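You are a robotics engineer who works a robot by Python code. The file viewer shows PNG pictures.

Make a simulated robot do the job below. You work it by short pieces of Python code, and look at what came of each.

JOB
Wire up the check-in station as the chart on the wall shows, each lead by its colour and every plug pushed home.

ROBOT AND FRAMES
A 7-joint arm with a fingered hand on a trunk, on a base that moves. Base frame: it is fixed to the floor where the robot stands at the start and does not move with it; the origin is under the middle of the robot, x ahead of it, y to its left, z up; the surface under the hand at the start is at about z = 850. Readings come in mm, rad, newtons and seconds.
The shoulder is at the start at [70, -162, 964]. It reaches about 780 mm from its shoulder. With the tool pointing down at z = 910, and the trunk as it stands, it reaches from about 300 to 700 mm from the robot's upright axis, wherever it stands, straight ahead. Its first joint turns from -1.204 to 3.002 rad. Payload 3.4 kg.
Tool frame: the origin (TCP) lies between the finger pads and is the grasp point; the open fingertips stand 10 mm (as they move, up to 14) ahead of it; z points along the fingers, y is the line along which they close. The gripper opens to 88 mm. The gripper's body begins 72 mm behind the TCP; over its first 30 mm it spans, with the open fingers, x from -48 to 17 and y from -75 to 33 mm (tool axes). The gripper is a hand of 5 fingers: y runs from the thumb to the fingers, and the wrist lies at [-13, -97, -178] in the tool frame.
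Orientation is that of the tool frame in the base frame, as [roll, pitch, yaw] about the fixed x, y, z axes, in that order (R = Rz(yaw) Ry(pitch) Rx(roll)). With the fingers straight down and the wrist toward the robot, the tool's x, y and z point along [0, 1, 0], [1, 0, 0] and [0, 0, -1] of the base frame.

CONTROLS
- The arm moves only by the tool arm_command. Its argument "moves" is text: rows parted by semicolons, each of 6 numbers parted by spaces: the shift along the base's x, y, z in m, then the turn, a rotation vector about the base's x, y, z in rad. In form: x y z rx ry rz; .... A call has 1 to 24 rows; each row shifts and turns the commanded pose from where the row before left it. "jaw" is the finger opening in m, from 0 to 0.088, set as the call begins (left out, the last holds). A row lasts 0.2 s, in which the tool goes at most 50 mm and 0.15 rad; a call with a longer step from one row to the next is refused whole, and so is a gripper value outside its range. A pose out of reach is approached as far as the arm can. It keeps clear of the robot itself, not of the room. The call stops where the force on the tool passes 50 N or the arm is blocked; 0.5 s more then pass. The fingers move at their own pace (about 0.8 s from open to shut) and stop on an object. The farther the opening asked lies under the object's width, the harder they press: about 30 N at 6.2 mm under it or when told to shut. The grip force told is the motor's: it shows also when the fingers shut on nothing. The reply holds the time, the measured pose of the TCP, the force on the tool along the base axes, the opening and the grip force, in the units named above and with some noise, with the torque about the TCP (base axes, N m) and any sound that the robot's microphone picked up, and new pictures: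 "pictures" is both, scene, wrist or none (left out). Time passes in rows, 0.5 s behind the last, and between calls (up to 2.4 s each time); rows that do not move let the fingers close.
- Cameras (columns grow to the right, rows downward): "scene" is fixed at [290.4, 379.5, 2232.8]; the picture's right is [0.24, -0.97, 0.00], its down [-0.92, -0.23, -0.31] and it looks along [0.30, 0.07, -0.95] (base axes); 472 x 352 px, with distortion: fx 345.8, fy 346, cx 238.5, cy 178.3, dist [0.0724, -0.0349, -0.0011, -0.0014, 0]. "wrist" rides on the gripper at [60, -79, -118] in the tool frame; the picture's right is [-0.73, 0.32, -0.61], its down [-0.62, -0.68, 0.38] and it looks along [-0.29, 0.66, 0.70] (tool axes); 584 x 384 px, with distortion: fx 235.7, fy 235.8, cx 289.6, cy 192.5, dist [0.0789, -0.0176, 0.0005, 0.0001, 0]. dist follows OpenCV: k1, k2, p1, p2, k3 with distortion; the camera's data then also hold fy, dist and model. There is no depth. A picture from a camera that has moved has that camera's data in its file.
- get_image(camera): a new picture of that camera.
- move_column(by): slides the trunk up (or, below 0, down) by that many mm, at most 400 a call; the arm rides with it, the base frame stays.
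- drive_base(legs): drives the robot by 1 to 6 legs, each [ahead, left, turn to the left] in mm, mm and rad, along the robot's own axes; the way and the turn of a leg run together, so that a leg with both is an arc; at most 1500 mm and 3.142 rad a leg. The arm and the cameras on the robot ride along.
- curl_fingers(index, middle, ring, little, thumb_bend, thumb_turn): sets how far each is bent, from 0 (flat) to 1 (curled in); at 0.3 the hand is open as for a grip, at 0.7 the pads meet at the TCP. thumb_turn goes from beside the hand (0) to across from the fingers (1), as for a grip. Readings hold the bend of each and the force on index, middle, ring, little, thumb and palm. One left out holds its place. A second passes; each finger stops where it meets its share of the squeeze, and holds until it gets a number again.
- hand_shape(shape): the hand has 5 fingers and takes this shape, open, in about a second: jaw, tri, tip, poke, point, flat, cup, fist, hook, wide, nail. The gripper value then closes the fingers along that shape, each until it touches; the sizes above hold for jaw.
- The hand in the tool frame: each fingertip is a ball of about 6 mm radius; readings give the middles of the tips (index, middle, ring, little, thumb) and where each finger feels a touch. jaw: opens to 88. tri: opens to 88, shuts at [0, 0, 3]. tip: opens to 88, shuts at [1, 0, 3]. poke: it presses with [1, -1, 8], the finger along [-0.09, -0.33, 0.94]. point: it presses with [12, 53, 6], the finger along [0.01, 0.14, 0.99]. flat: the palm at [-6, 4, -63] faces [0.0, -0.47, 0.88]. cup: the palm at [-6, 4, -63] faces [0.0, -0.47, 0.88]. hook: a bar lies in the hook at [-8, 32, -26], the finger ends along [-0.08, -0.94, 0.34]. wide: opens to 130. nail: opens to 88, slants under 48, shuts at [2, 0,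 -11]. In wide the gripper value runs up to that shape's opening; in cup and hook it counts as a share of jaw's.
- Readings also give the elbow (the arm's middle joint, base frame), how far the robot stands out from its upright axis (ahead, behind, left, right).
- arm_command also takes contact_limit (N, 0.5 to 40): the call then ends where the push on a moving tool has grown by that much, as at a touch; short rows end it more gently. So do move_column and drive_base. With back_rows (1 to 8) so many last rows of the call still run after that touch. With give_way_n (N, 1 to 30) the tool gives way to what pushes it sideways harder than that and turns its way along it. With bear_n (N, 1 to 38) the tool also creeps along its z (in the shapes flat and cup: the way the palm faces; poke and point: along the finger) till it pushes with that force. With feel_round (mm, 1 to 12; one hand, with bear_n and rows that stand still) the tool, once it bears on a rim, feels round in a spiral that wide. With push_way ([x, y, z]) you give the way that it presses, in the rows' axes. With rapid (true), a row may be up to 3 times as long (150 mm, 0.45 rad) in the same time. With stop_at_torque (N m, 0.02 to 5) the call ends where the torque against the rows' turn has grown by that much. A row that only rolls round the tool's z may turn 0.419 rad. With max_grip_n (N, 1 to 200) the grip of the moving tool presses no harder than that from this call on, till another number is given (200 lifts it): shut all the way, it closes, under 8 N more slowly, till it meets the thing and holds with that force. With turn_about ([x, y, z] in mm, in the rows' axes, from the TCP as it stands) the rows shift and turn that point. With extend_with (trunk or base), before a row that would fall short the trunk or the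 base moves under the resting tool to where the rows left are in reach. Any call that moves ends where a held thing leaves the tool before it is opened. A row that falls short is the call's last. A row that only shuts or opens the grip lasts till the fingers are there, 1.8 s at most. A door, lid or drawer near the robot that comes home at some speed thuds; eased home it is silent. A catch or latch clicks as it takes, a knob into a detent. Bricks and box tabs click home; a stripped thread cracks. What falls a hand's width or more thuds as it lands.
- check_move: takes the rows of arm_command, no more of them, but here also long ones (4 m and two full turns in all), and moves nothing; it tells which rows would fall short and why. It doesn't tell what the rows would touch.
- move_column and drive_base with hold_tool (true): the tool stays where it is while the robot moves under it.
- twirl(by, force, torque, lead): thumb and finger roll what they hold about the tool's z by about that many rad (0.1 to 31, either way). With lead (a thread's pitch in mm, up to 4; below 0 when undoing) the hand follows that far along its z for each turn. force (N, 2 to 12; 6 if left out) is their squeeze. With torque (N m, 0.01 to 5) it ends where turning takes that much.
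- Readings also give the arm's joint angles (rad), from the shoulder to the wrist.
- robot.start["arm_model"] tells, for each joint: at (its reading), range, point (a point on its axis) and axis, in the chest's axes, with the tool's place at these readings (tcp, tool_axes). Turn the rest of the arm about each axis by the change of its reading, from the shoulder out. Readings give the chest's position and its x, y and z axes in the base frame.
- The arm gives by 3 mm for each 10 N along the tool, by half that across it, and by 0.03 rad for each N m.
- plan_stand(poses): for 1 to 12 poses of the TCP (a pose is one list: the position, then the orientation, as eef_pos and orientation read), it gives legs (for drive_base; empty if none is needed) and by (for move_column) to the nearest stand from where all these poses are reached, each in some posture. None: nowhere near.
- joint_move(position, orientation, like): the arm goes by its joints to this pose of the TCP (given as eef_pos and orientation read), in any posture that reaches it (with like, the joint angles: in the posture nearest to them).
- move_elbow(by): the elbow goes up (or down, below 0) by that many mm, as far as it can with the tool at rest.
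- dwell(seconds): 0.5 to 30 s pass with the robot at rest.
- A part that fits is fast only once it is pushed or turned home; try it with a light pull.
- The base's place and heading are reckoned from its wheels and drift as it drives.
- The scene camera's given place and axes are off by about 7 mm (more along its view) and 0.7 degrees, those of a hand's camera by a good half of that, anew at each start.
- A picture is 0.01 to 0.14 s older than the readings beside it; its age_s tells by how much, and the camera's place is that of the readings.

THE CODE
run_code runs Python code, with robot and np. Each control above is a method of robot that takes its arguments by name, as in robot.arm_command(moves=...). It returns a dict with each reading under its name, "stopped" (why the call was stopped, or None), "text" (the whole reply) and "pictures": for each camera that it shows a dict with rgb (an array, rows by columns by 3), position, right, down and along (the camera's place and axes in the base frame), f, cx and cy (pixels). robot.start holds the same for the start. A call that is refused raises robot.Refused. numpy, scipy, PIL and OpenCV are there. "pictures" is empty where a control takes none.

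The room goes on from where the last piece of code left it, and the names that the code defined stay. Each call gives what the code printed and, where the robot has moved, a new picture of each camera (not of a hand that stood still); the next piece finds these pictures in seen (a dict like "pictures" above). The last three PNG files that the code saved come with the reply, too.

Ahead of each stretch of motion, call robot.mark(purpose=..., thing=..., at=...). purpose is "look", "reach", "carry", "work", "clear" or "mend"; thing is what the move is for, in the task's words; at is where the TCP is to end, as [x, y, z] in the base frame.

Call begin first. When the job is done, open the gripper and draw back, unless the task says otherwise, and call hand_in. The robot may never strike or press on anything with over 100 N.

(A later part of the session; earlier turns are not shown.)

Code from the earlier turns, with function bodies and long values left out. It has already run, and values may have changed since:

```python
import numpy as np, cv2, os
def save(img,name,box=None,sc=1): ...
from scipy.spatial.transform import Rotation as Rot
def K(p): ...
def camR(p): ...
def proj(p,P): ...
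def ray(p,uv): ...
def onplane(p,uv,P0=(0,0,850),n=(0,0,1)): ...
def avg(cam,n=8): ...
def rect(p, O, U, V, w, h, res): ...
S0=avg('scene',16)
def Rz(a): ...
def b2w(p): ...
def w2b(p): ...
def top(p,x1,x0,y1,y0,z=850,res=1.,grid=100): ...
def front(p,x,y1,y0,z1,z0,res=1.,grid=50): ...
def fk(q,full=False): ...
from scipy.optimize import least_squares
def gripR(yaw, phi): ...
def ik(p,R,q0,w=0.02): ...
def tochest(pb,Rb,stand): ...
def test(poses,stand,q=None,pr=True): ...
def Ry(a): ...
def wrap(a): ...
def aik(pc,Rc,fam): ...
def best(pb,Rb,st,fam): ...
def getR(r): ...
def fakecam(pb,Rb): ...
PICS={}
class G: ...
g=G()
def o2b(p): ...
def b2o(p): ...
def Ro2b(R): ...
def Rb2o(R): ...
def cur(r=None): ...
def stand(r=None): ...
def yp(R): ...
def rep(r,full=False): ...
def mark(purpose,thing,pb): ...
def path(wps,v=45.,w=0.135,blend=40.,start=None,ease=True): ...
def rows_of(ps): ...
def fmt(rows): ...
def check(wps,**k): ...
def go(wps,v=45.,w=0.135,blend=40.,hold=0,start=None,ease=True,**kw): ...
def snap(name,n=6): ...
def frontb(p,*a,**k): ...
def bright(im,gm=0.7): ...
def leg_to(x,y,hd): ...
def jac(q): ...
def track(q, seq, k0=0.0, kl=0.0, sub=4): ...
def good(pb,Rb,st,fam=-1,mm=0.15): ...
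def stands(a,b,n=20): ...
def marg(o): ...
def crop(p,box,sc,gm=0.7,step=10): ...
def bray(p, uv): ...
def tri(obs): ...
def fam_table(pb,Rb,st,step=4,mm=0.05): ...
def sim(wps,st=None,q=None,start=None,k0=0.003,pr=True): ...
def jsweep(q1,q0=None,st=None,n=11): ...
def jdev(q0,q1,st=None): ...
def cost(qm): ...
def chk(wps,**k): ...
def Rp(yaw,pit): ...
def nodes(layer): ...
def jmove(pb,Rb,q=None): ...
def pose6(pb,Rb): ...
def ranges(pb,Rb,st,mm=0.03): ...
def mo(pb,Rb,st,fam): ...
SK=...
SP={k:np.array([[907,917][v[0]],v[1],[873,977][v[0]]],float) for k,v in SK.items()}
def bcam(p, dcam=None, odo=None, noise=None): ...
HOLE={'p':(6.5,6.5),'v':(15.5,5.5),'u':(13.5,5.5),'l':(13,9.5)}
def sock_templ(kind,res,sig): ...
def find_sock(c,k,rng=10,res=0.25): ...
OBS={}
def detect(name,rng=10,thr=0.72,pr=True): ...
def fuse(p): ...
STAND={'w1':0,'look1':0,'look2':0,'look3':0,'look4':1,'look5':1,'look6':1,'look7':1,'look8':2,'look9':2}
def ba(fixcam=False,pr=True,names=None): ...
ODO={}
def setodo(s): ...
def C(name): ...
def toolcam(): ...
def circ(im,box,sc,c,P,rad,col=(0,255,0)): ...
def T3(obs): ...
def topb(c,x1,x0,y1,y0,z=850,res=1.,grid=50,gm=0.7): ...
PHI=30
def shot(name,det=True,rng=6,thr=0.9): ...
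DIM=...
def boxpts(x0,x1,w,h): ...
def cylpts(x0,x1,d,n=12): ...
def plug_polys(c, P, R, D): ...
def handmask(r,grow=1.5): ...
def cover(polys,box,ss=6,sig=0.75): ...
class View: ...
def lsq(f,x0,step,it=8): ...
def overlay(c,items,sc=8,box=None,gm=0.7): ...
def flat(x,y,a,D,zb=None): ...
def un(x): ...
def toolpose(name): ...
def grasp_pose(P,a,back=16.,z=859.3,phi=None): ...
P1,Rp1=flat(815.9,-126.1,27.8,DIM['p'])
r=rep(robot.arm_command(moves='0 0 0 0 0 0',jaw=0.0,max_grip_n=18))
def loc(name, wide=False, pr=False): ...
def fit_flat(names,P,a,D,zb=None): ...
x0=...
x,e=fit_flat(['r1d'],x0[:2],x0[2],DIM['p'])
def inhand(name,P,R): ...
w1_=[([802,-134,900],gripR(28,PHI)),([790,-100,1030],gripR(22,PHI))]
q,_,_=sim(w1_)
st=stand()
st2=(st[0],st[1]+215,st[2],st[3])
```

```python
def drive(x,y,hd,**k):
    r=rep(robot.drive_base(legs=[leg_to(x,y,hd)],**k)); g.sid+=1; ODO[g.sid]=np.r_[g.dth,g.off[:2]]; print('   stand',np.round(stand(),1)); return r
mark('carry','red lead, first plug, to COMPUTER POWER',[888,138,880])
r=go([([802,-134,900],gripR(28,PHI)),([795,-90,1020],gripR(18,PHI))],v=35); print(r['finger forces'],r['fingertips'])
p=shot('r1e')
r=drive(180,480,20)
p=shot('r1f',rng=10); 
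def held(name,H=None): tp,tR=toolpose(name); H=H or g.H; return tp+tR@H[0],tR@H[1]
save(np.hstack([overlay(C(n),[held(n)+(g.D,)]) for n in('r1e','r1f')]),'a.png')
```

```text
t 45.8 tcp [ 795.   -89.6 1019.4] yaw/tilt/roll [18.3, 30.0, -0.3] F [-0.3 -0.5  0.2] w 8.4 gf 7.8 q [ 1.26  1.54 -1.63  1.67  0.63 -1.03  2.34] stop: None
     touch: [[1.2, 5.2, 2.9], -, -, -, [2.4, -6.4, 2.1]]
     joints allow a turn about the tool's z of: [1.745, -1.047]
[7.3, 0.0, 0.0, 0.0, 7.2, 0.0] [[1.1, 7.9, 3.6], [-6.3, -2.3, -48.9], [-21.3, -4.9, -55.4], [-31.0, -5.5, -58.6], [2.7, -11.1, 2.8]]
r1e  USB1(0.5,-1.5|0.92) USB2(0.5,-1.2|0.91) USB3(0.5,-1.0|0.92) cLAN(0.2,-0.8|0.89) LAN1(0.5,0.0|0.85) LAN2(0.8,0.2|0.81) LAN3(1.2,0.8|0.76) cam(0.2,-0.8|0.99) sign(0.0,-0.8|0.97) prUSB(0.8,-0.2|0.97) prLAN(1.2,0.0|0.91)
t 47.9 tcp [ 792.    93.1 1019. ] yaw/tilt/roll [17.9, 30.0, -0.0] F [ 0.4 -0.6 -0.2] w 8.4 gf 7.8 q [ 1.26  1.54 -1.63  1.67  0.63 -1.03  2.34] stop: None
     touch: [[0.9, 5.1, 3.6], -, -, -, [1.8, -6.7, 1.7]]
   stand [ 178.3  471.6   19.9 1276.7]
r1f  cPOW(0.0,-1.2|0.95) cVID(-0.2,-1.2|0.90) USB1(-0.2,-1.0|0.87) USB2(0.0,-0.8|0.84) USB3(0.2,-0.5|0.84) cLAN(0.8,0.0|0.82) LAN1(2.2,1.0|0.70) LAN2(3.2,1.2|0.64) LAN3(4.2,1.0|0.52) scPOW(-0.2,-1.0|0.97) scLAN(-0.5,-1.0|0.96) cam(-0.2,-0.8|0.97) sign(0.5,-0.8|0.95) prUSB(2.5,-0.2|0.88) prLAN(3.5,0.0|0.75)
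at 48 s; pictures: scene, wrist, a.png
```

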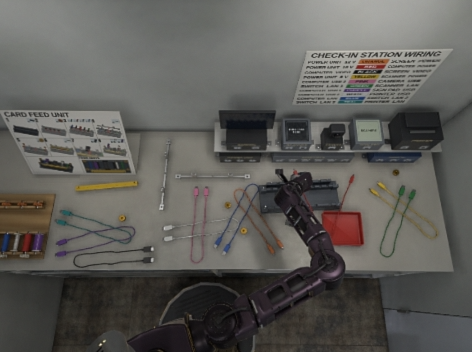

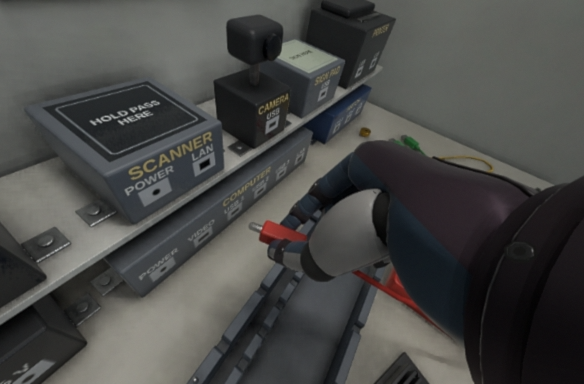

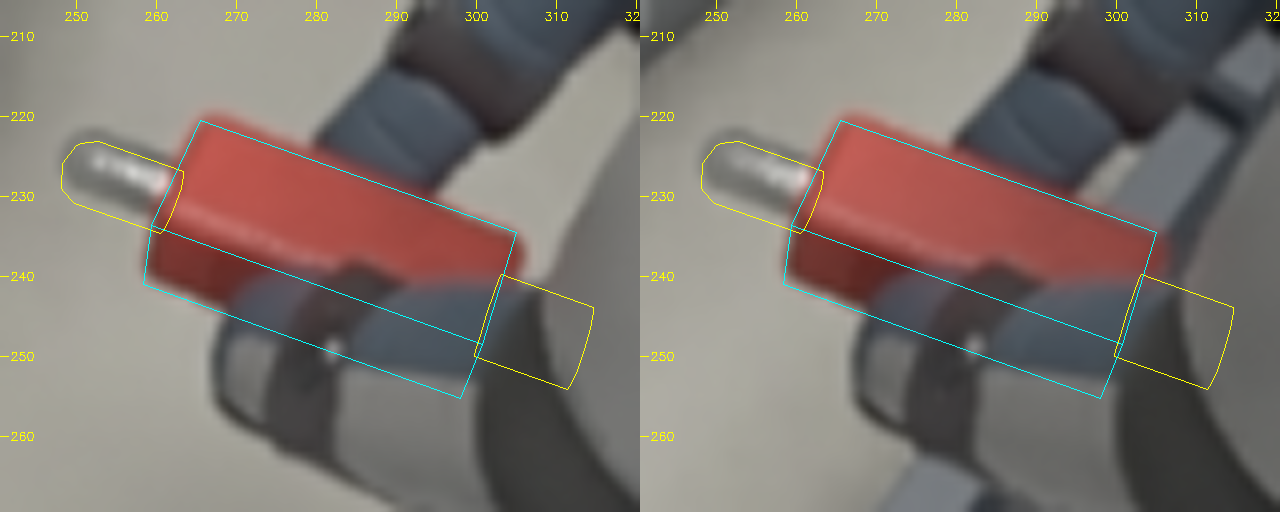

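```python
def fit_held(name,H=None,D=None,sd=(1.5,1.0,1.0,2.5,4,3),extra=None,pr=True):
    H=H or g.H; D=D or g.D; tc=toolcam(); tc['rgb']=PICS[name]['rgb']; sd=np.array(sd,float)
    piv=np.array([-14,0,0.])
    def un(x):
        R=H[1]@Rot.from_euler('xyz',x[3:],degrees=True).as_matrix(); return H[0]+H[1]@(piv+x[:3])-R@piv,R
    x=np.zeros(6)
    for i in range(2):
        v=View(tc,*un(x),D,r=PICS[name]['r'],extra=extra,pad=3)
        x,e=lsq(lambda x,rb:np.r_[rb(v.res(*un(x),D)),x/sd*4],x,[.3,.3,.3,1,1,1])
    Hn=un(x); G0=gripR(0,PHI)
    if pr: print('   held: change',x.round(1),'rms %.2f'%e,'front',(G0@Hn[0]).round(1),'rpy',Rot.from_matrix(G0@Hn[1]).as_euler('xyz',degrees=True).round(1))
    return Hn
def tool_for(P,H=None,Rp=np.eye(3)):
    H=H or g.H; R=Rp@H[1].T; return np.array(P,float)-R@H[0],R
def reloc(names):
    # update the odometry offset of the present stand from pictures
    names=[n for n in names if OBS.get(n)]
    def f(x):
        out=[(x[:3]-ODO[g.sid])/[0.01,8,8]]
        for j,n in enumerate(names):
            nz=x[3+6*j:9+6*j]; ks=list(OBS[n]); out+=[nz/[.6,.6,.6,.0016,.0016,.0016],((proj(bcam(PICS[n],odo=(x[0],np.r_[x[1:3],0]),noise=nz),[SP[a] for a in ks])-np.array([OBS[n][a] for a in ks]))/0.2).ravel()]
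        return np.concatenate(out)
    s=least_squares(f,np.r_[ODO[g.sid],np.zeros(6*len(names))],loss='soft_l1',f_scale=2.,x_scale='jac'); ODO[g.sid]=s.x[:3].copy(); setodo(g.sid)
    for k,p in PICS.items():
        if STAND.get(k)==g.sid: p['dth']=g.dth;p['off']=g.off.copy()
    for j,n in enumerate(names): PICS[n]['nz']=s.x[3+6*j:9+6*j].copy()
    print('   odo',round(np.degrees(g.dth),2),g.off.round(1),'rms %.2f'%np.sqrt(np.mean(s.fun**2)))
reloc(['r1f']); g.H0=g.H; g.H=fit_held('r1f')
def pre(sock,gap): return tool_for(SP[sock]-[g.D['tl']+gap,0,0])
Tp=pre('cPOW',6); print(Tp[0],yp(Tp[1]))
wps=[(Tp[0]+[-12,0,85],Tp[1]),(Tp[0]+[0,0,35],Tp[1]),Tp]
print(chk(wps+[pre('cPOW',-12)]))
r=go(wps,v=30,blend=25,hold=1,start=toolpose('r1f')); print(r['finger forces'],r['fingertips'],np.round(stand()))
p=shot('r1g'); save(bright(p['rgb'],0.8),'a.png',None,2); save(overlay(C('r1g'),[held('r1g')+(g.D,)],sc=10,box=(215,185,325,275)),'b.png')
```

```text
odo -0.26 [1.5 6.  0. ] rms 0.36
   held: change [ 0.2 -0.1  0.2  1.7 -3.5 -1.1] rms 0.89 front [17.   1.2 -3.4] rpy [ 1.8 -3.4  0.7]
[872.09478848 137.47774761 880.55362535] (np.float64(-0.7), np.float64(26.6), np.float64(-1.8))
every row is in reach
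t 51.8 tcp [870.3 136.2 879.8] yaw/tilt/roll [-0.8, 26.4, -2.0] F [-0.3 -0.4  1.2] w 6.4 gf 8.1 q [ 1.08  0.87 -1.63  0.79  0.71 -1.04  2.5 ] stop: None
     touch: [[0.6, 5.5, 2.7], -, -, -, [0.7, -6.4, 2.8]]
     joints allow a turn about the tool's z of: [0.349, -1.571]
[7.8, 0.1, 0.0, 0.0, 7.8, 0.0] [[1.1, 7.9, 3.6], [-6.3, -2.3, -48.9], [-21.3, -4.9, -55.4], [-31.0, -5.5, -58.6], [1.7, -10.3, 1.6]] [ 179.  474.   20. 1270.]
r1g  scPOW(-3.2,-1.8|0.95)
at 52 s; pictures: scene, wrist, a.png, b.png
```

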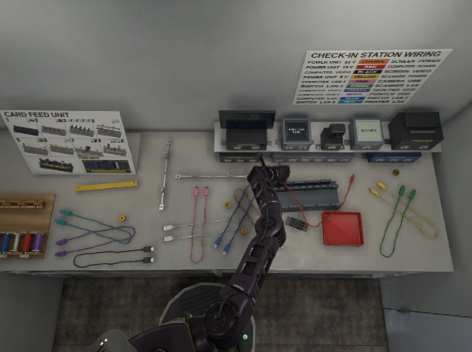

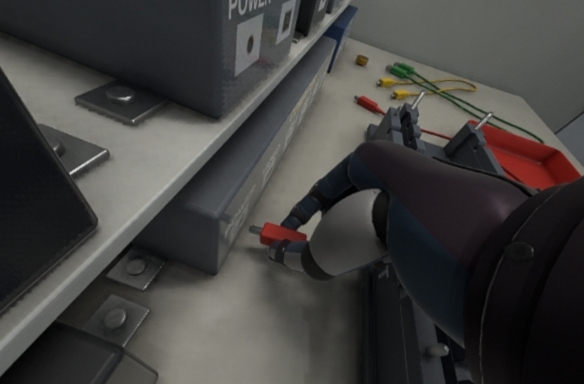

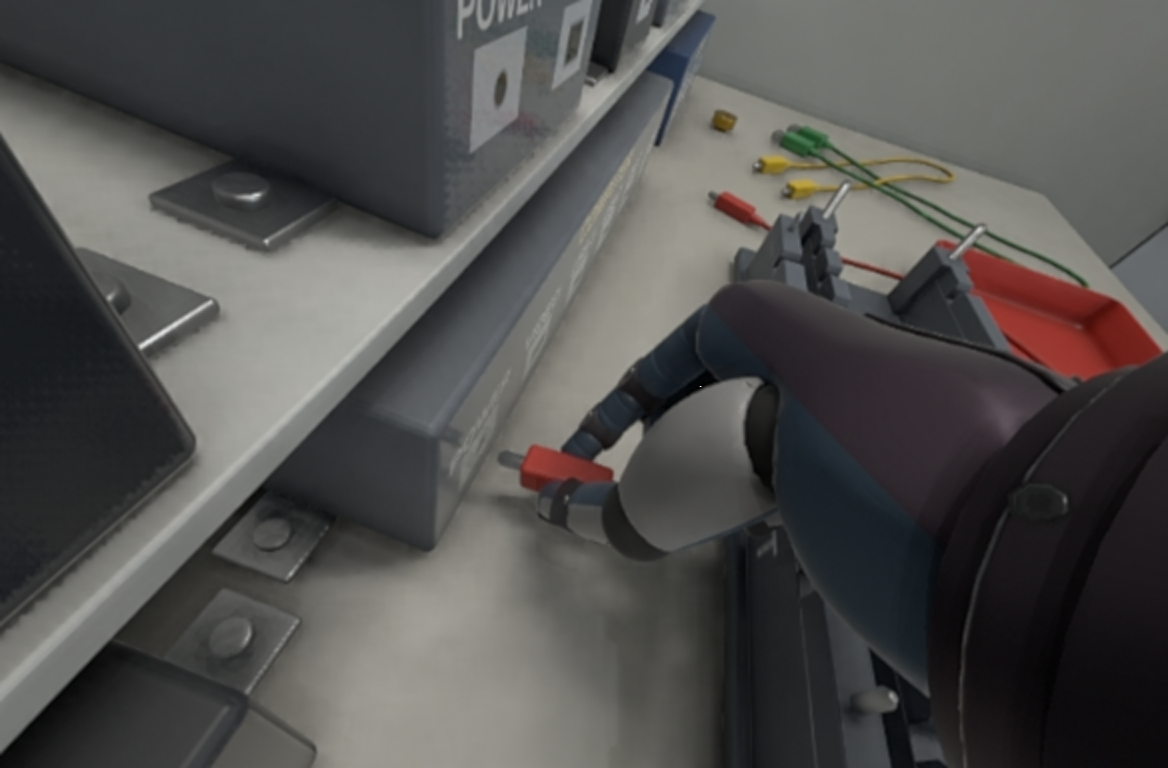

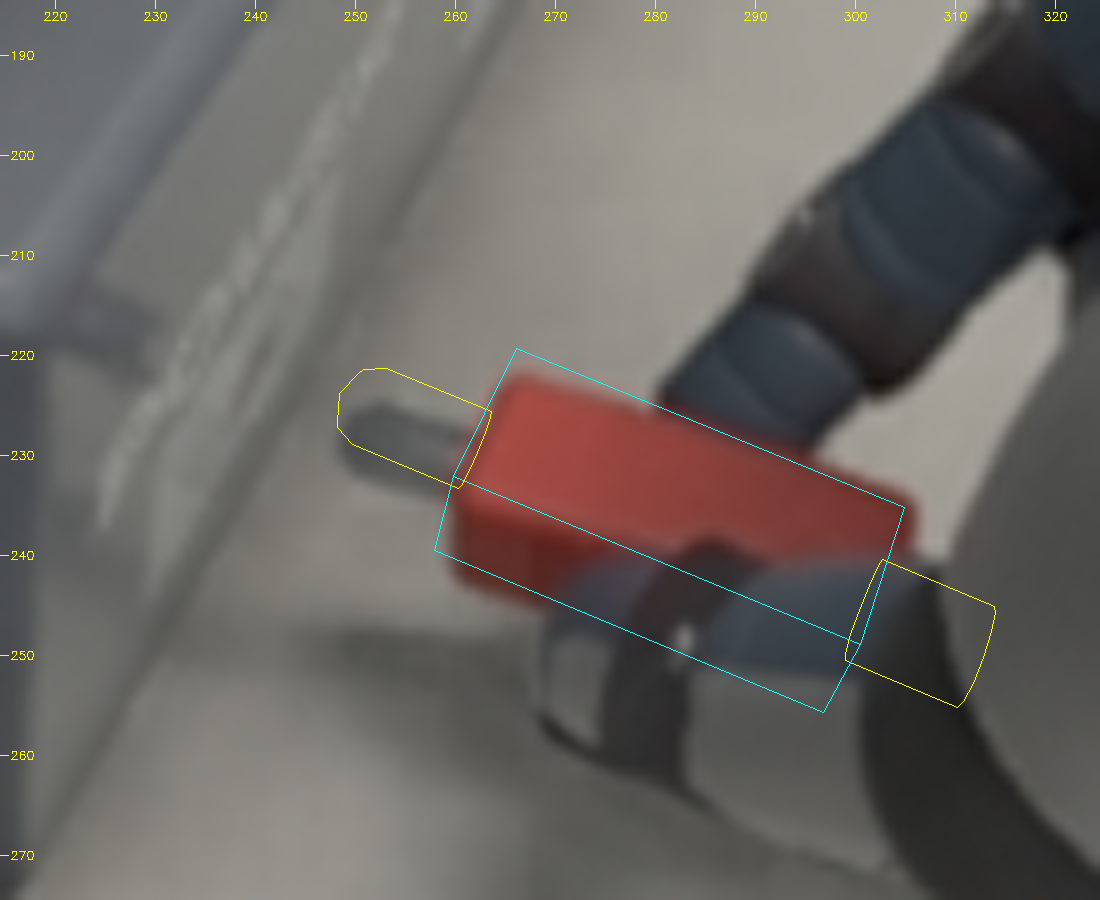

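```python
OBS['r1g']={}
Hn=fit_held('r1g',sd=(1.5,.6,.6,2,10,3)); Hn2=fit_held('r1g',sd=(1.5,.6,.6,2,2,10))
def sockdraw(im,c,k,box,sc,col=(0,255,0)):
    w,h=HOLE[SK[k][2]]
    for a,b in((14,10),(w/2,h/2)):
        q=proj(c,SP[k]+np.array([[0,a,b],[0,-a,b],[0,-a,-b],[0,a,-b]]))
        if not np.isnan(q).any(): cv2.polylines(im,[np.round(((q-[box[0],box[1]])+.5)*sc).astype(np.int32)],True,col,1)
box=(215,195,320,265); c=C('r1g'); im=overlay(c,[held('r1g',Hn)+(g.D,)],sc=12,box=box); sockdraw(im,c,'cPOW',box,12); save(im,'a.png')
def stretch(im): im=im.astype(np.float32); lo,hi=np.percentile(im,[2,98]); return np.clip((im-lo)/(hi-lo)*255,0,255)
def faceview(name,k,w=60,h=30,res=0.2):
    c=C(name); im=stretch(rect(c,SP[k]+[0,w,h],[0,-1,0],[0,0,-1],2*w,2*h,res)).astype(np.uint8).copy()
    cv2.rectangle(im,(int((w-14)/res),int((h-10)/res)),(int((w+14)/res),int((h+10)/res)),(0,255,0),1); cv2.drawMarker(im,(int(w/res),int(h/res)),(0,255,0),0,10); return im
save(np.hstack([faceview('r1g','cPOW'),faceview('r1g','scPOW')]),'b.png')
print(held('r1g',Hn)[0],C('r1g')['position'])
save(crop(avg('scene',6),(235,145,375,255),8),'c.png')
```

```text
held: change [-0.6  0.3 -0.1  0.5  7.7  0.3] rms 0.71 front [16.3  1.6 -5.5] rpy [2.2 4.3 1.2]
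   held: change [-0.5  0.3 -0.2  0.2  2.2  3.3] rms 0.73 front [16.5  2.3 -4.2] rpy [ 1.8 -1.3  4.1]
[886.86573616 137.90103695 873.76367261] [ 873.82615162  223.82682566 1011.95982719]
at 54 s; pictures: a.png, b.png, c.png
```

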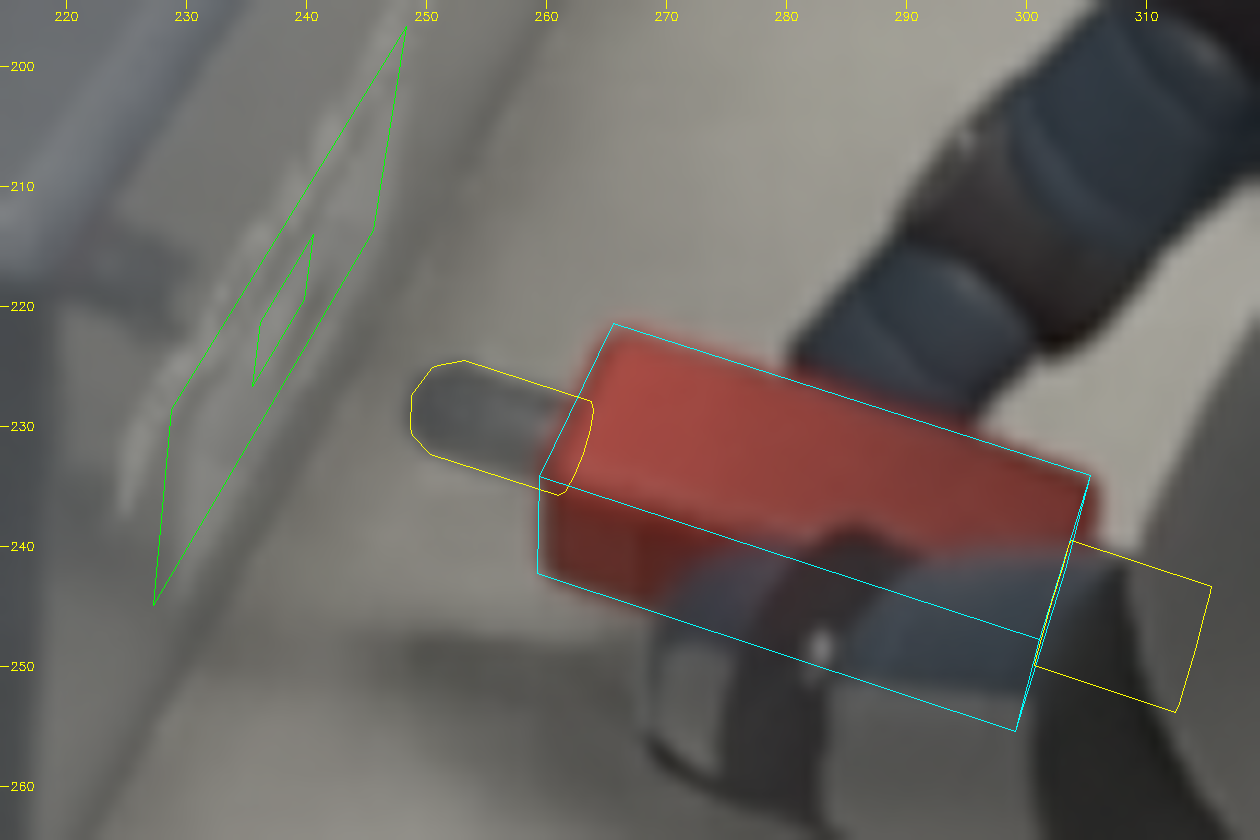

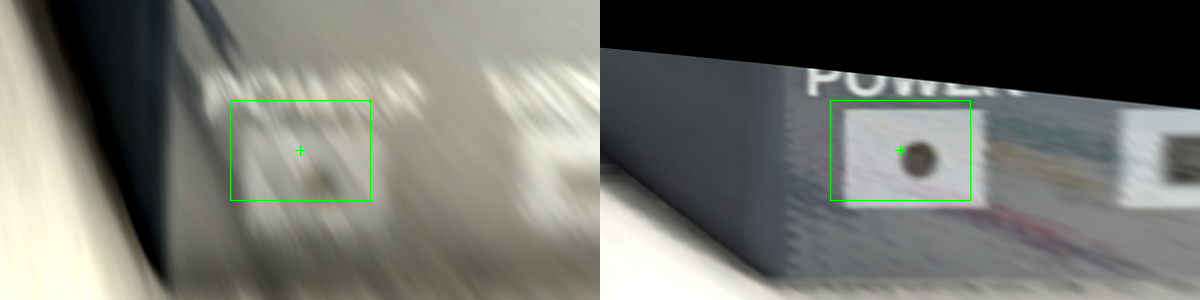

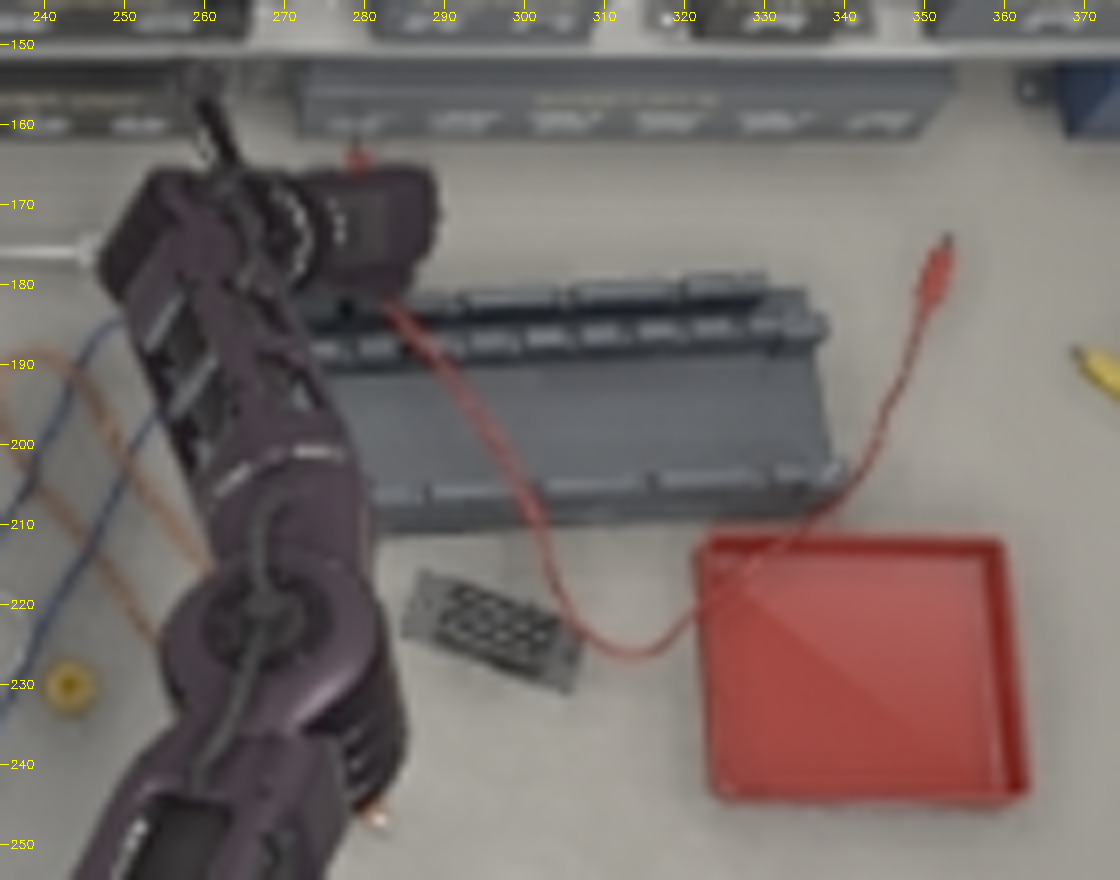

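```python
c=C('r1g')
OBS['r1g']={'cPOW':proj(c,SP['cPOW']+[0,-3.4,-6.5])[0],'scPOW':proj(c,SP['scPOW']+[0,-3.3,-1.8])[0]}
s=ba(); setodo(g.sid)
g.H=Hn
Tp=pre('cPOW',4); print(Tp[0],yp(Tp[1]),toolpose('r1g')[0])
r=go([Tp],v=4,w=0.04,hold=3,start=toolpose('r1g'),jaw=0.0,max_grip_n=28); print(r['finger forces'],r['fingertips'])
p=shot('r1h',det=False); Hn=fit_held('r1h',sd=(1.5,.6,.6,2,10,3))
def align(name,k,H=None,box=(215,195,320,265)):
    c=C(name); P,R=held(name,H); im=overlay(c,[(P,R,g.D)],sc=10,box=box); sockdraw(im,c,k,box,10)
    print('   tip - socket',(P+R[:,0]*g.D['tl']-SP[k]).round(1),'rpy',Rot.from_matrix(R).as_euler('xyz',degrees=True).round(1))
    f=faceview(name,k,res=0.12); f=cv2.resize(f,(im.shape[1],int(f.shape[0]*im.shape[1]/f.shape[1])))
    return np.vstack([im,f])
save(align('r1h','cPOW',Hn),'a.png')
```

```text
rms 0.31 dcam [-0.8   0.83 -4.79] [ 0.03 -0.16 -0.27] sd [0.56 0.54 0.83] [0.07 0.07 0.06]
lay [905.1 921.1 875.6 971.4] [1.3 1.3 0.9 0.9] {'PU19': 355.1, 'PU12': 303.0, 'PU5': 251.2, 'cPOW': 138.6, 'cVID': 84.7, 'USB1': 30.7, 'USB2': -23.0, 'USB3': -77.0, 'cLAN': -131.0, 'LAN1': -274.4, 'LAN2': -330.3, 'LAN3': -385.9, 'sPOW': 321.0, 'sVID': 242.1, 'scPOW': 110.6, 'scLAN': 56.6, 'cam': -56.1, 'sign': -190.7, 'prUSB': -334.4, 'prLAN': -406.2}
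odo {0: (0.03, [-0.0, -0.0]), 1: (-0.18, [0.9, 2.5]), 2: (-0.23, [1.3, 4.9]), 3: (-0.31, [1.9, 6.6])}
[874.52692612 137.55722887 879.89454553] (np.float64(-1.2), np.float64(34.3), np.float64(-2.1)) [872.03950454 136.52810421 880.51376406]
t 58.8 tcp [872.2 136.7 879.8] yaw/tilt/roll [-1.1, 34.0, -1.9] F [-2.3 -1.1  2.4] w 1.1 gf 25.5 q [ 1.04  0.91 -1.63  0.9   0.56 -1.02  2.72] stop: None
     mean force: [1.22, -0.13, 2.77]
     touch: [[-0.5, -9.7, 3.2], -, -, [-44.7, 14.5, -56.6], [-12.6, -2.8, -7.0]]
     joints allow a turn about the tool's z of: [0.698, -1.571]
[17.1, 0.1, 0.0, 0.9, 23.9, 0.0] [[4.1, -8.8, -3.2], [-6.3, -2.3, -48.9], [-21.3, -4.9, -55.4], [-31.0, -5.5, -58.6], [-16.9, -1.2, -2.7]]
   held: change [ 3.7 -0.3  0.1  0.1 33.2  0.2] rms 0.56 front [ 17.1   1.6 -13.1] rpy [ 3.  37.5  3. ]
   tip - socket [ -5.6  -0.5 -12.9] rpy [ 0.4 33.5  0.6]
at 59 s; pictures: scene, wrist, a.png
```

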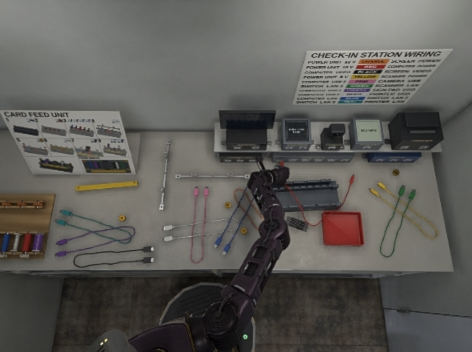

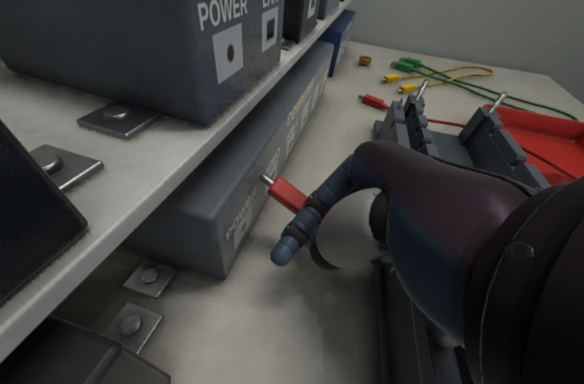

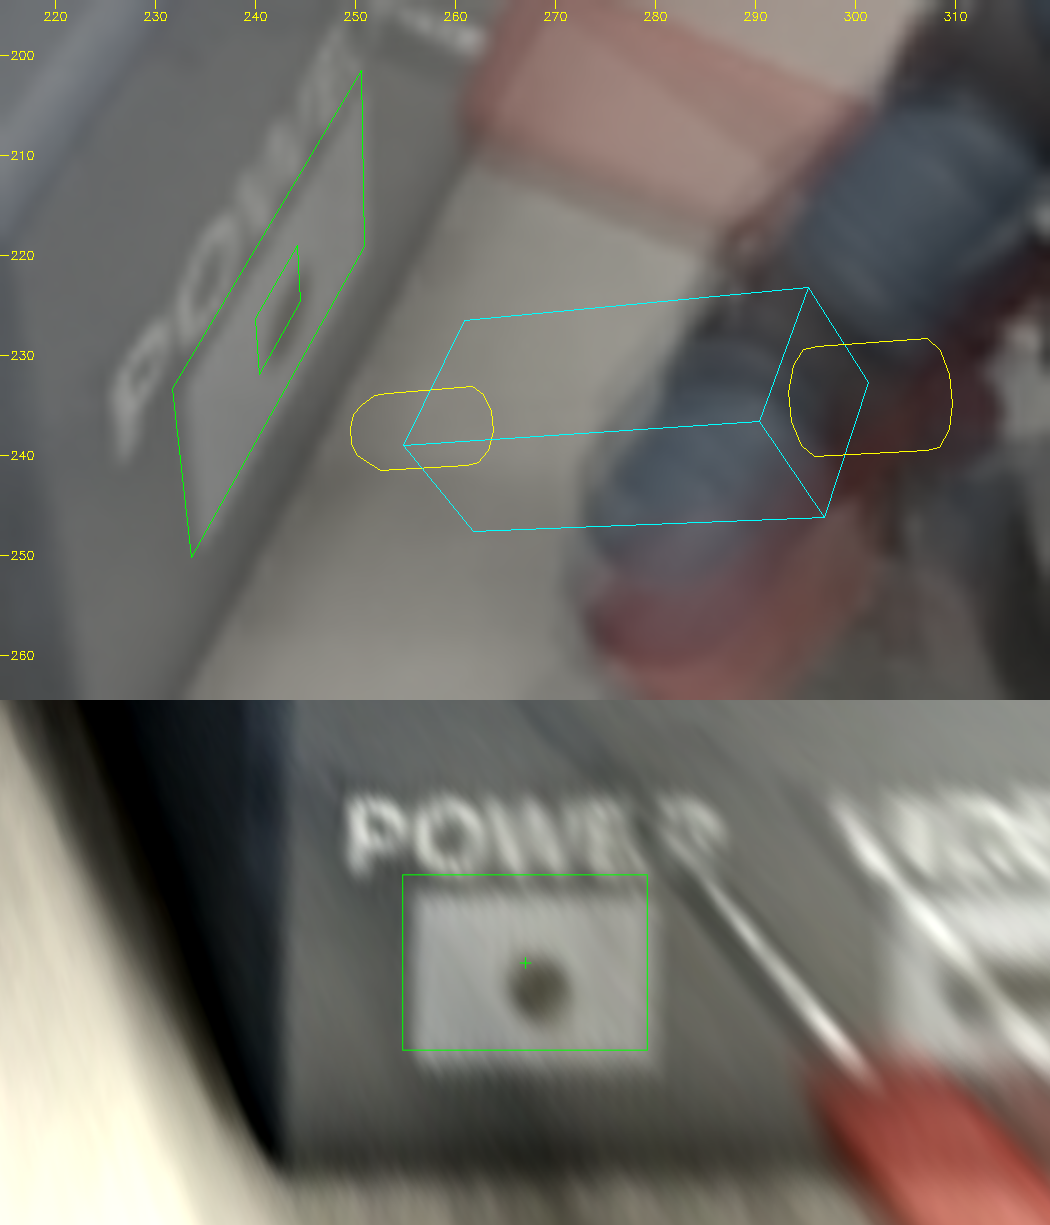

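```python
p=shot('r1i',det=False); save(bright(p['rgb'],0.8),'a.png',None,2); save(crop(p,(220,150,400,300),6),'b.png')
save(crop(avg('scene',6),(235,145,375,255),8),'c.png')
```

```text
at 60 s; pictures: a.png, b.png, c.png
```

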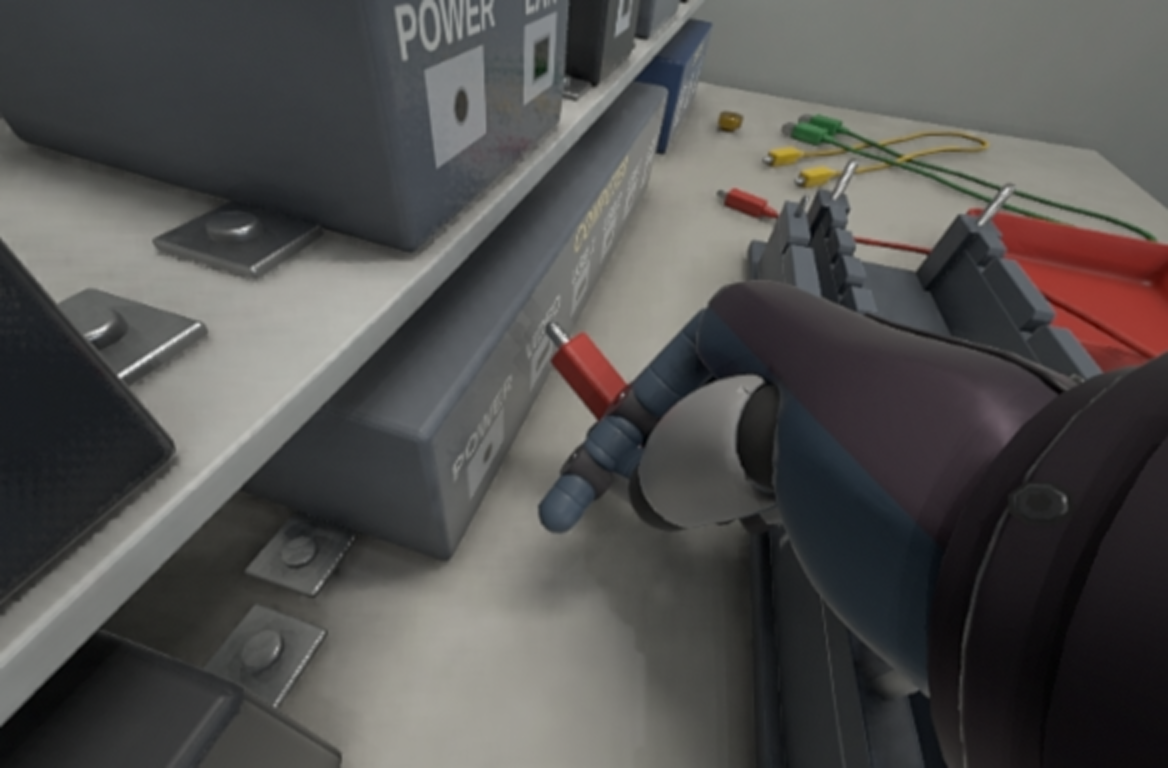

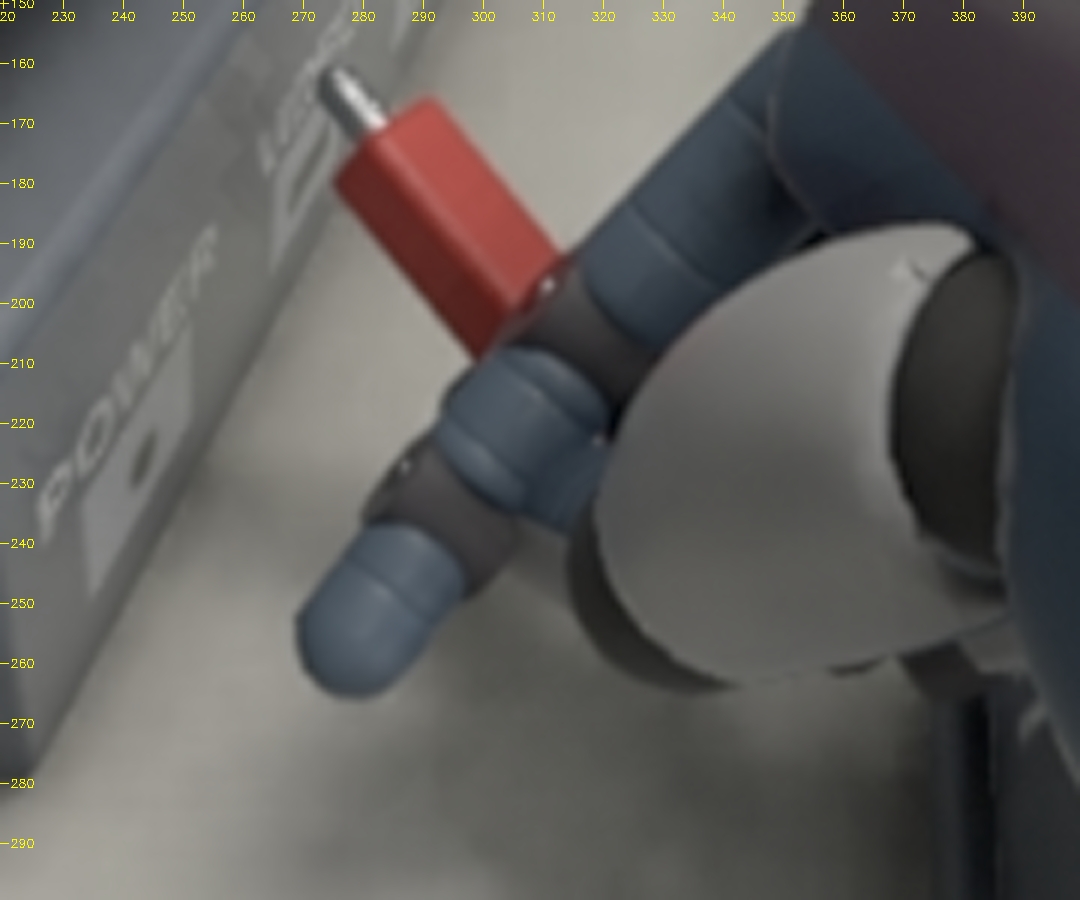

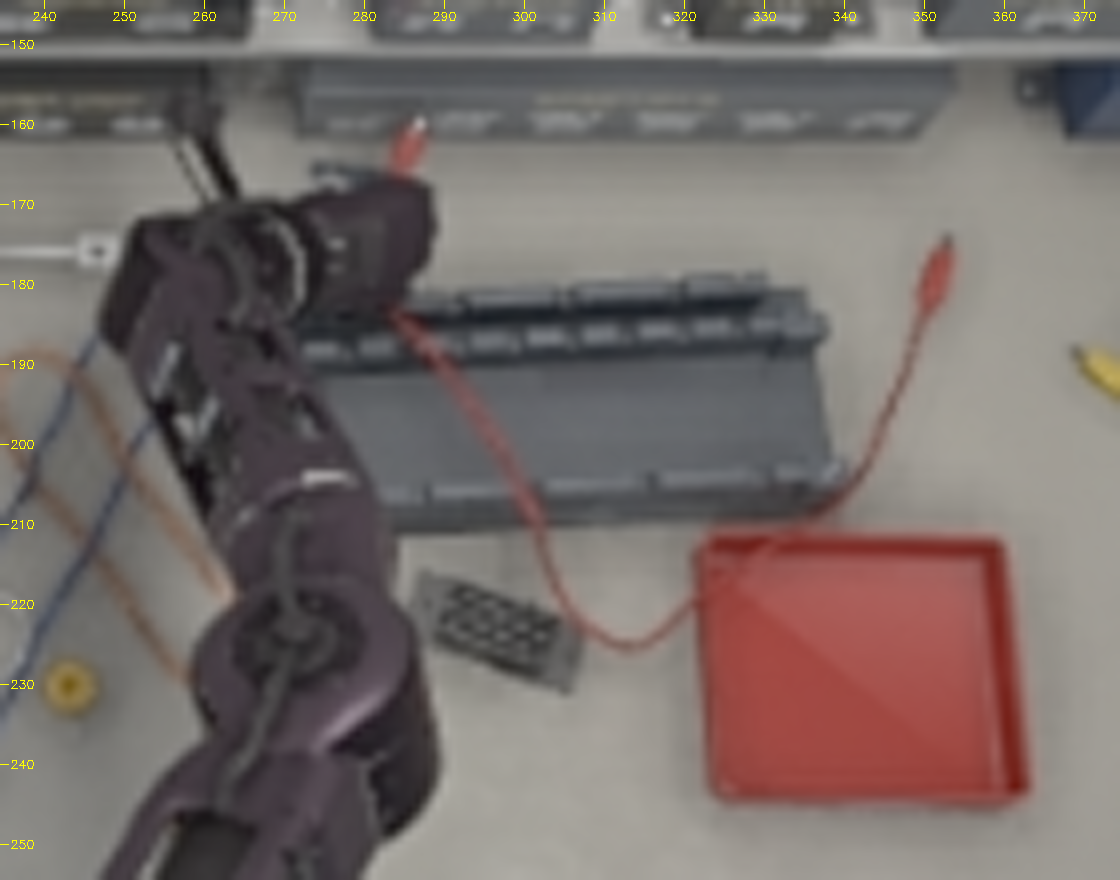

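```python
S0['dth']=0.;S0['off']=np.zeros(3); g.ds=np.zeros(6)
def SC(p,ds=None): return bcam(p,dcam=g.ds if ds is None else ds,odo=(0.,np.zeros(3)))
cor=[((349,162.2),(905,-158,850.5)),((271.7,162),(905,166.3,850.5)),((258.8,200.8),(735,224,851)),((337.3,199.3),(744,-95,851)),((344.8,185.3),(803.3,-133,857)),((353.5,180.5),(824,-169.4,857)),((331.5,147.3),(921,-56,971.4)),((288.8,147.3),(921,110.6,971.4))]
def fits(cor):
    s=least_squares(lambda d:np.r_[d/[7,7,12,.012,.012,.012],((proj(SC(S0,d),[c[1] for c in cor])-np.array([c[0] for c in cor]))/0.35).ravel()],np.zeros(6),loss='soft_l1',x_scale='jac'); g.ds=s.x; print(s.x[:3].round(1),np.degrees(s.x[3:]).round(2),(s.fun[6:]*.35).round(1))
fits(cor)
extra=[]
for n,x,y,z,h in[('w1',790,-380,857,35),('w1',800,-255,856,35),('w1',550,-268,853,35),('w1',860,-345,858,22),('look5',675,1000,857,35),('look5',670,780,858,22),('look9',845,275,856,20)]:
    a=rect(C(n),[x+h,y+h,z],[0,-1,0],[-1,0,0],2*h,2*h,1.); a=cv2.GaussianBlur(a,(0,0),2.5).astype(np.float32)
    b=rect(SC(S0),[x+h+15,y+h+15,z],[0,-1,0],[-1,0,0],2*h+30,2*h+30,1.).astype(np.float32)
    m=cv2.matchTemplate(b,a,cv2.TM_CCOEFF_NORMED); j,i=np.unravel_index(m.argmax(),m.shape); print(n,x,y,15-j,15-i,m.max().round(2))
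    if m.max()>0.75: extra.append((proj(SC(S0),[x+15-j,y+15-i,z])[0],(x,y,z)))
fits(cor+extra)
def scene(n=6): return SC(avg('scene',n))
save(topb(SC(S0),960,450,1100,-530,z=855,res=1.0,grid=50,gm=0.9),'a.png')
save(topb(scene(),960,450,500,-300,z=855,res=0.6,grid=50,gm=0.9),'b.png')
```

```text
[-2.5 -1.4  7.1] [-0.35  0.28  0.42] [-0.2  0.3  0.2  0.1 -0.1 -0.1 -0.5 -0.   0.6 -0.3  0.4 -0.2 -0.1  0.2
 -0.1  0. ]
w1 790 -380 1 1 0.98
w1 800 -255 0 0 0.93
w1 550 -268 5 -2 0.34
w1 860 -345 1 1 0.93
look5 675 1000 -5 -3 0.96
look5 670 780 15 15 1.0
look9 845 275 -15 7 0.37
[-3.  -1.6  5.8] [-0.35  0.27  0.34] [-0.3  0.2  0.1  0.1 -0.1 -0.  -0.5 -0.1  0.5 -0.4  0.3 -0.3 -0.2  0.2
 -0.1  0.1  0.1  0.1 -0.1 -0.1  0.1  0.1 -0.3 -0.9  3.5  3.9]
at 60 s; pictures: a.png, b.png
```

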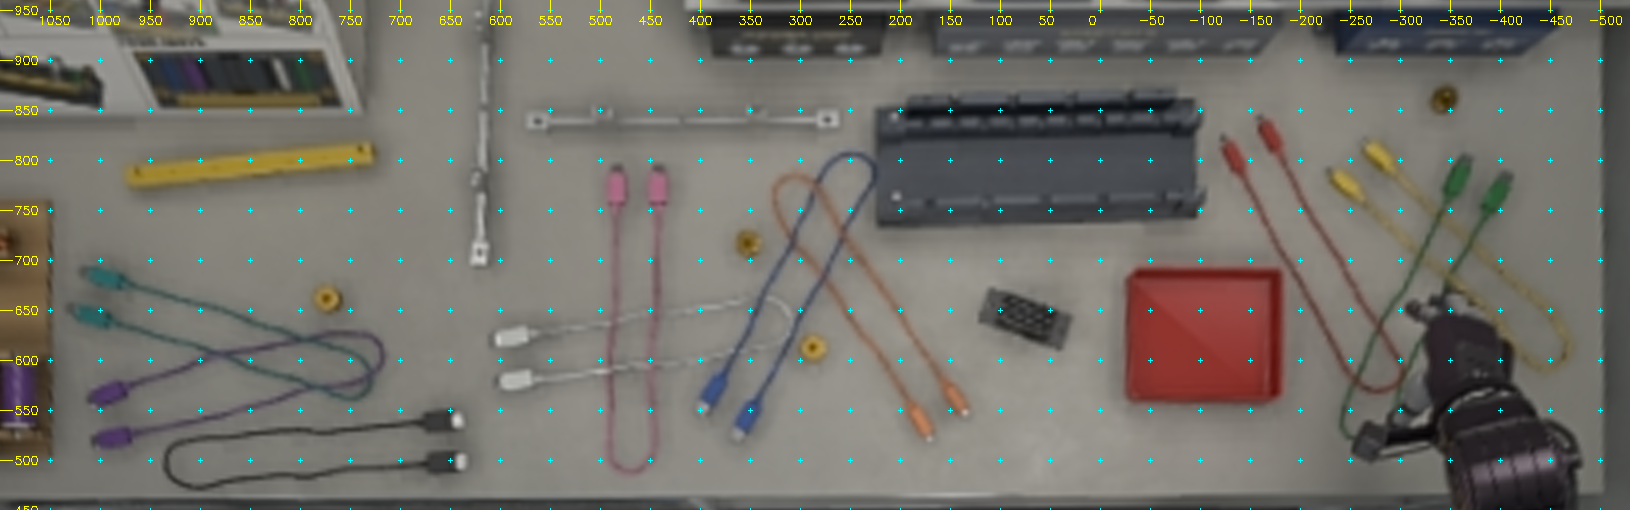

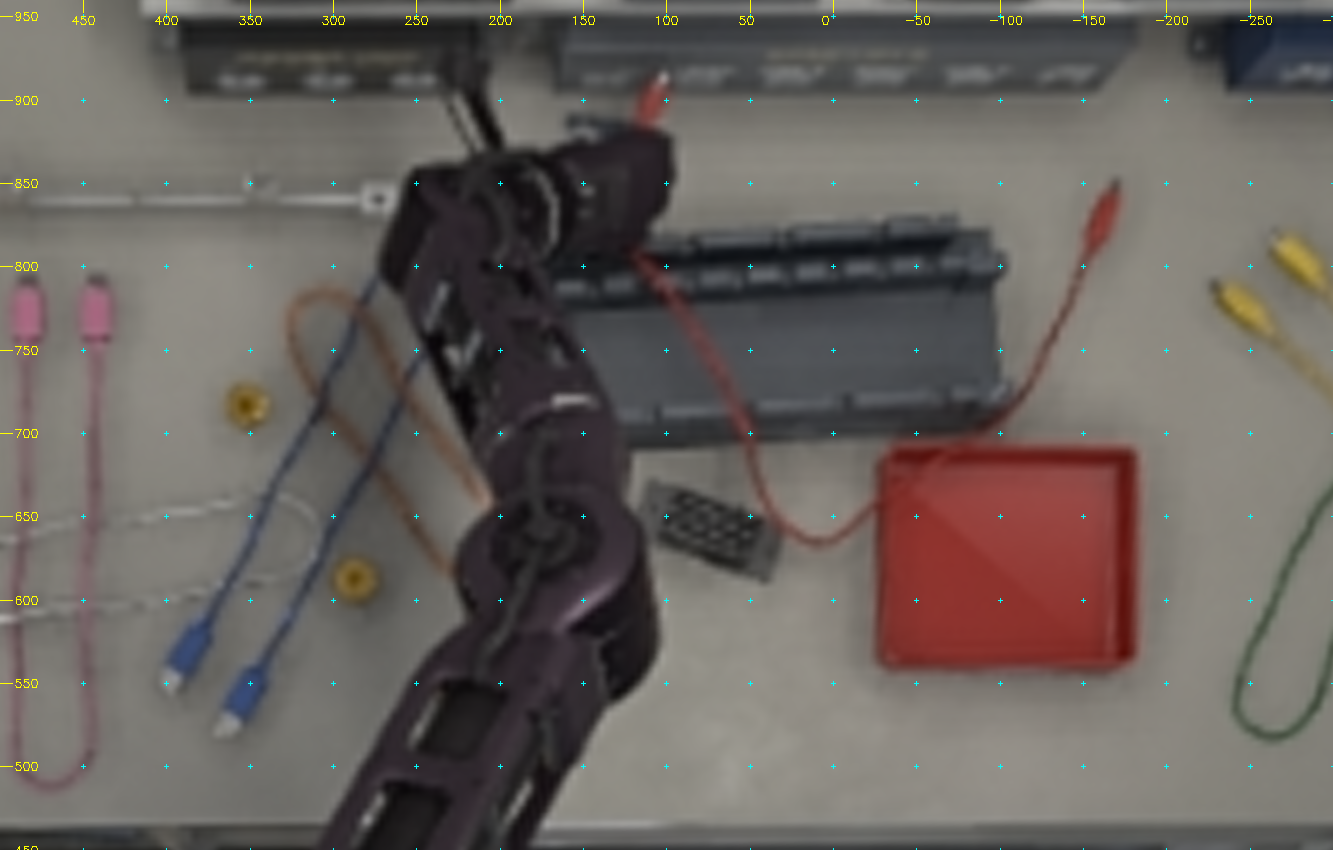

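```python
fits(cor+extra[:-1])
p1,R1=cur(); print(p1,np.round(stand()))
for hd in(70,100):
    wps=[(p1+[-8,0,70],R1),([760,110,990],gripR(40,20)),([590,70,960],gripR(hd,12)),([545,50,866],gripR(hd,12))]
    print(hd,chk(wps)); sim(wps)
st_=(178,300,10,1270)
sim([([590,70,960],gripR(100,12)),([545,50,866],gripR(100,12)),([565,70,861],gripR(80,30))],st_,np.array([1.3,1.4,-1.7,1.6,.6,-.9,2.0]),(np.array([760,-50,990.]),gripR(40,20)))
```

```text
[-4.1 -2.1  4.9] [-0.37  0.25  0.2 ] [-0.3  0.2  0.2  0.3  0.1  0.2 -0.4 -0.1  0.6 -0.4  0.3 -0.3 -0.2  0.3
 -0.1  0.2  0.1 -0.1 -0.1 -0.2  0.1 -0.  -0.1 -0.3]
[872.21622702 136.73721358 879.8       ] [ 180.  474.   20. 1270.]
70 every row is in reach
   [864. 137. 950.] err 0.0 marg 0.21 [ 1.15  1.08 -1.6   1.2   0.57 -1.21  2.67] elbow [ 535.  156. 1200.] low 1159.0
   [760 110 990] err 0.0 marg 0.21 [ 1.2   1.61 -1.63  1.72  0.73 -0.82  1.91] elbow [ 417.   59. 1263.] low 1200.0
   [590  70 960] err 0.0 marg 0.53 [ 1.05  2.04 -1.87  1.95  0.47 -0.24  1.63] elbow [ 300.   40. 1320.] low 1263.0
   [545  50 866] err 0.0 marg 0.06 [ 1.64  2.08 -2.51  1.75  0.15 -0.16  1.67] elbow [ 267.   39. 1238.] low 1238.0
100 every row is in reach
   [864. 137. 950.] err 0.0 marg 0.21 [ 1.15  1.08 -1.6   1.2   0.57 -1.21  2.67] elbow [ 535.  156. 1200.] low 1159.0
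   [760 110 990] err 0.0 marg 0.21 [ 1.2   1.61 -1.63  1.72  0.73 -0.82  1.91] elbow [ 417.   59. 1263.] low 1200.0
   [590  70 960] err 0.0 marg 0.60 [ 0.17  1.96 -1.4   1.7   0.88  0.45  1.06] elbow [ 390.   63. 1361.] low 1263.0
   [545  50 866] err 0.0 marg 0.61 [ 0.28  1.71 -1.71  1.49  1.1   0.59  0.76] elbow [ 397.   52. 1284.] low 1284.0
   [590  70 960] err 0.0 marg 0.29 [ 1.18  1.63 -1.78  2.22  0.66 -0.52  1.15] elbow [ 335. -150. 1261.] low 1244.0
   [545  50 866] err 0.0 marg 0.29 [ 1.01  1.53 -2.02  2.07 -0.25 -0.38  1.93] elbow [ 353. -145. 1240.] low 1240.0
   [565  70 861] err 0.0 marg 0.19 [ 0.84  1.46 -1.92  2.01 -0.72 -0.48  2.81] elbow [ 366. -139. 1222.] low 1222.0
at 60 s; pictures: scene, wrist
```

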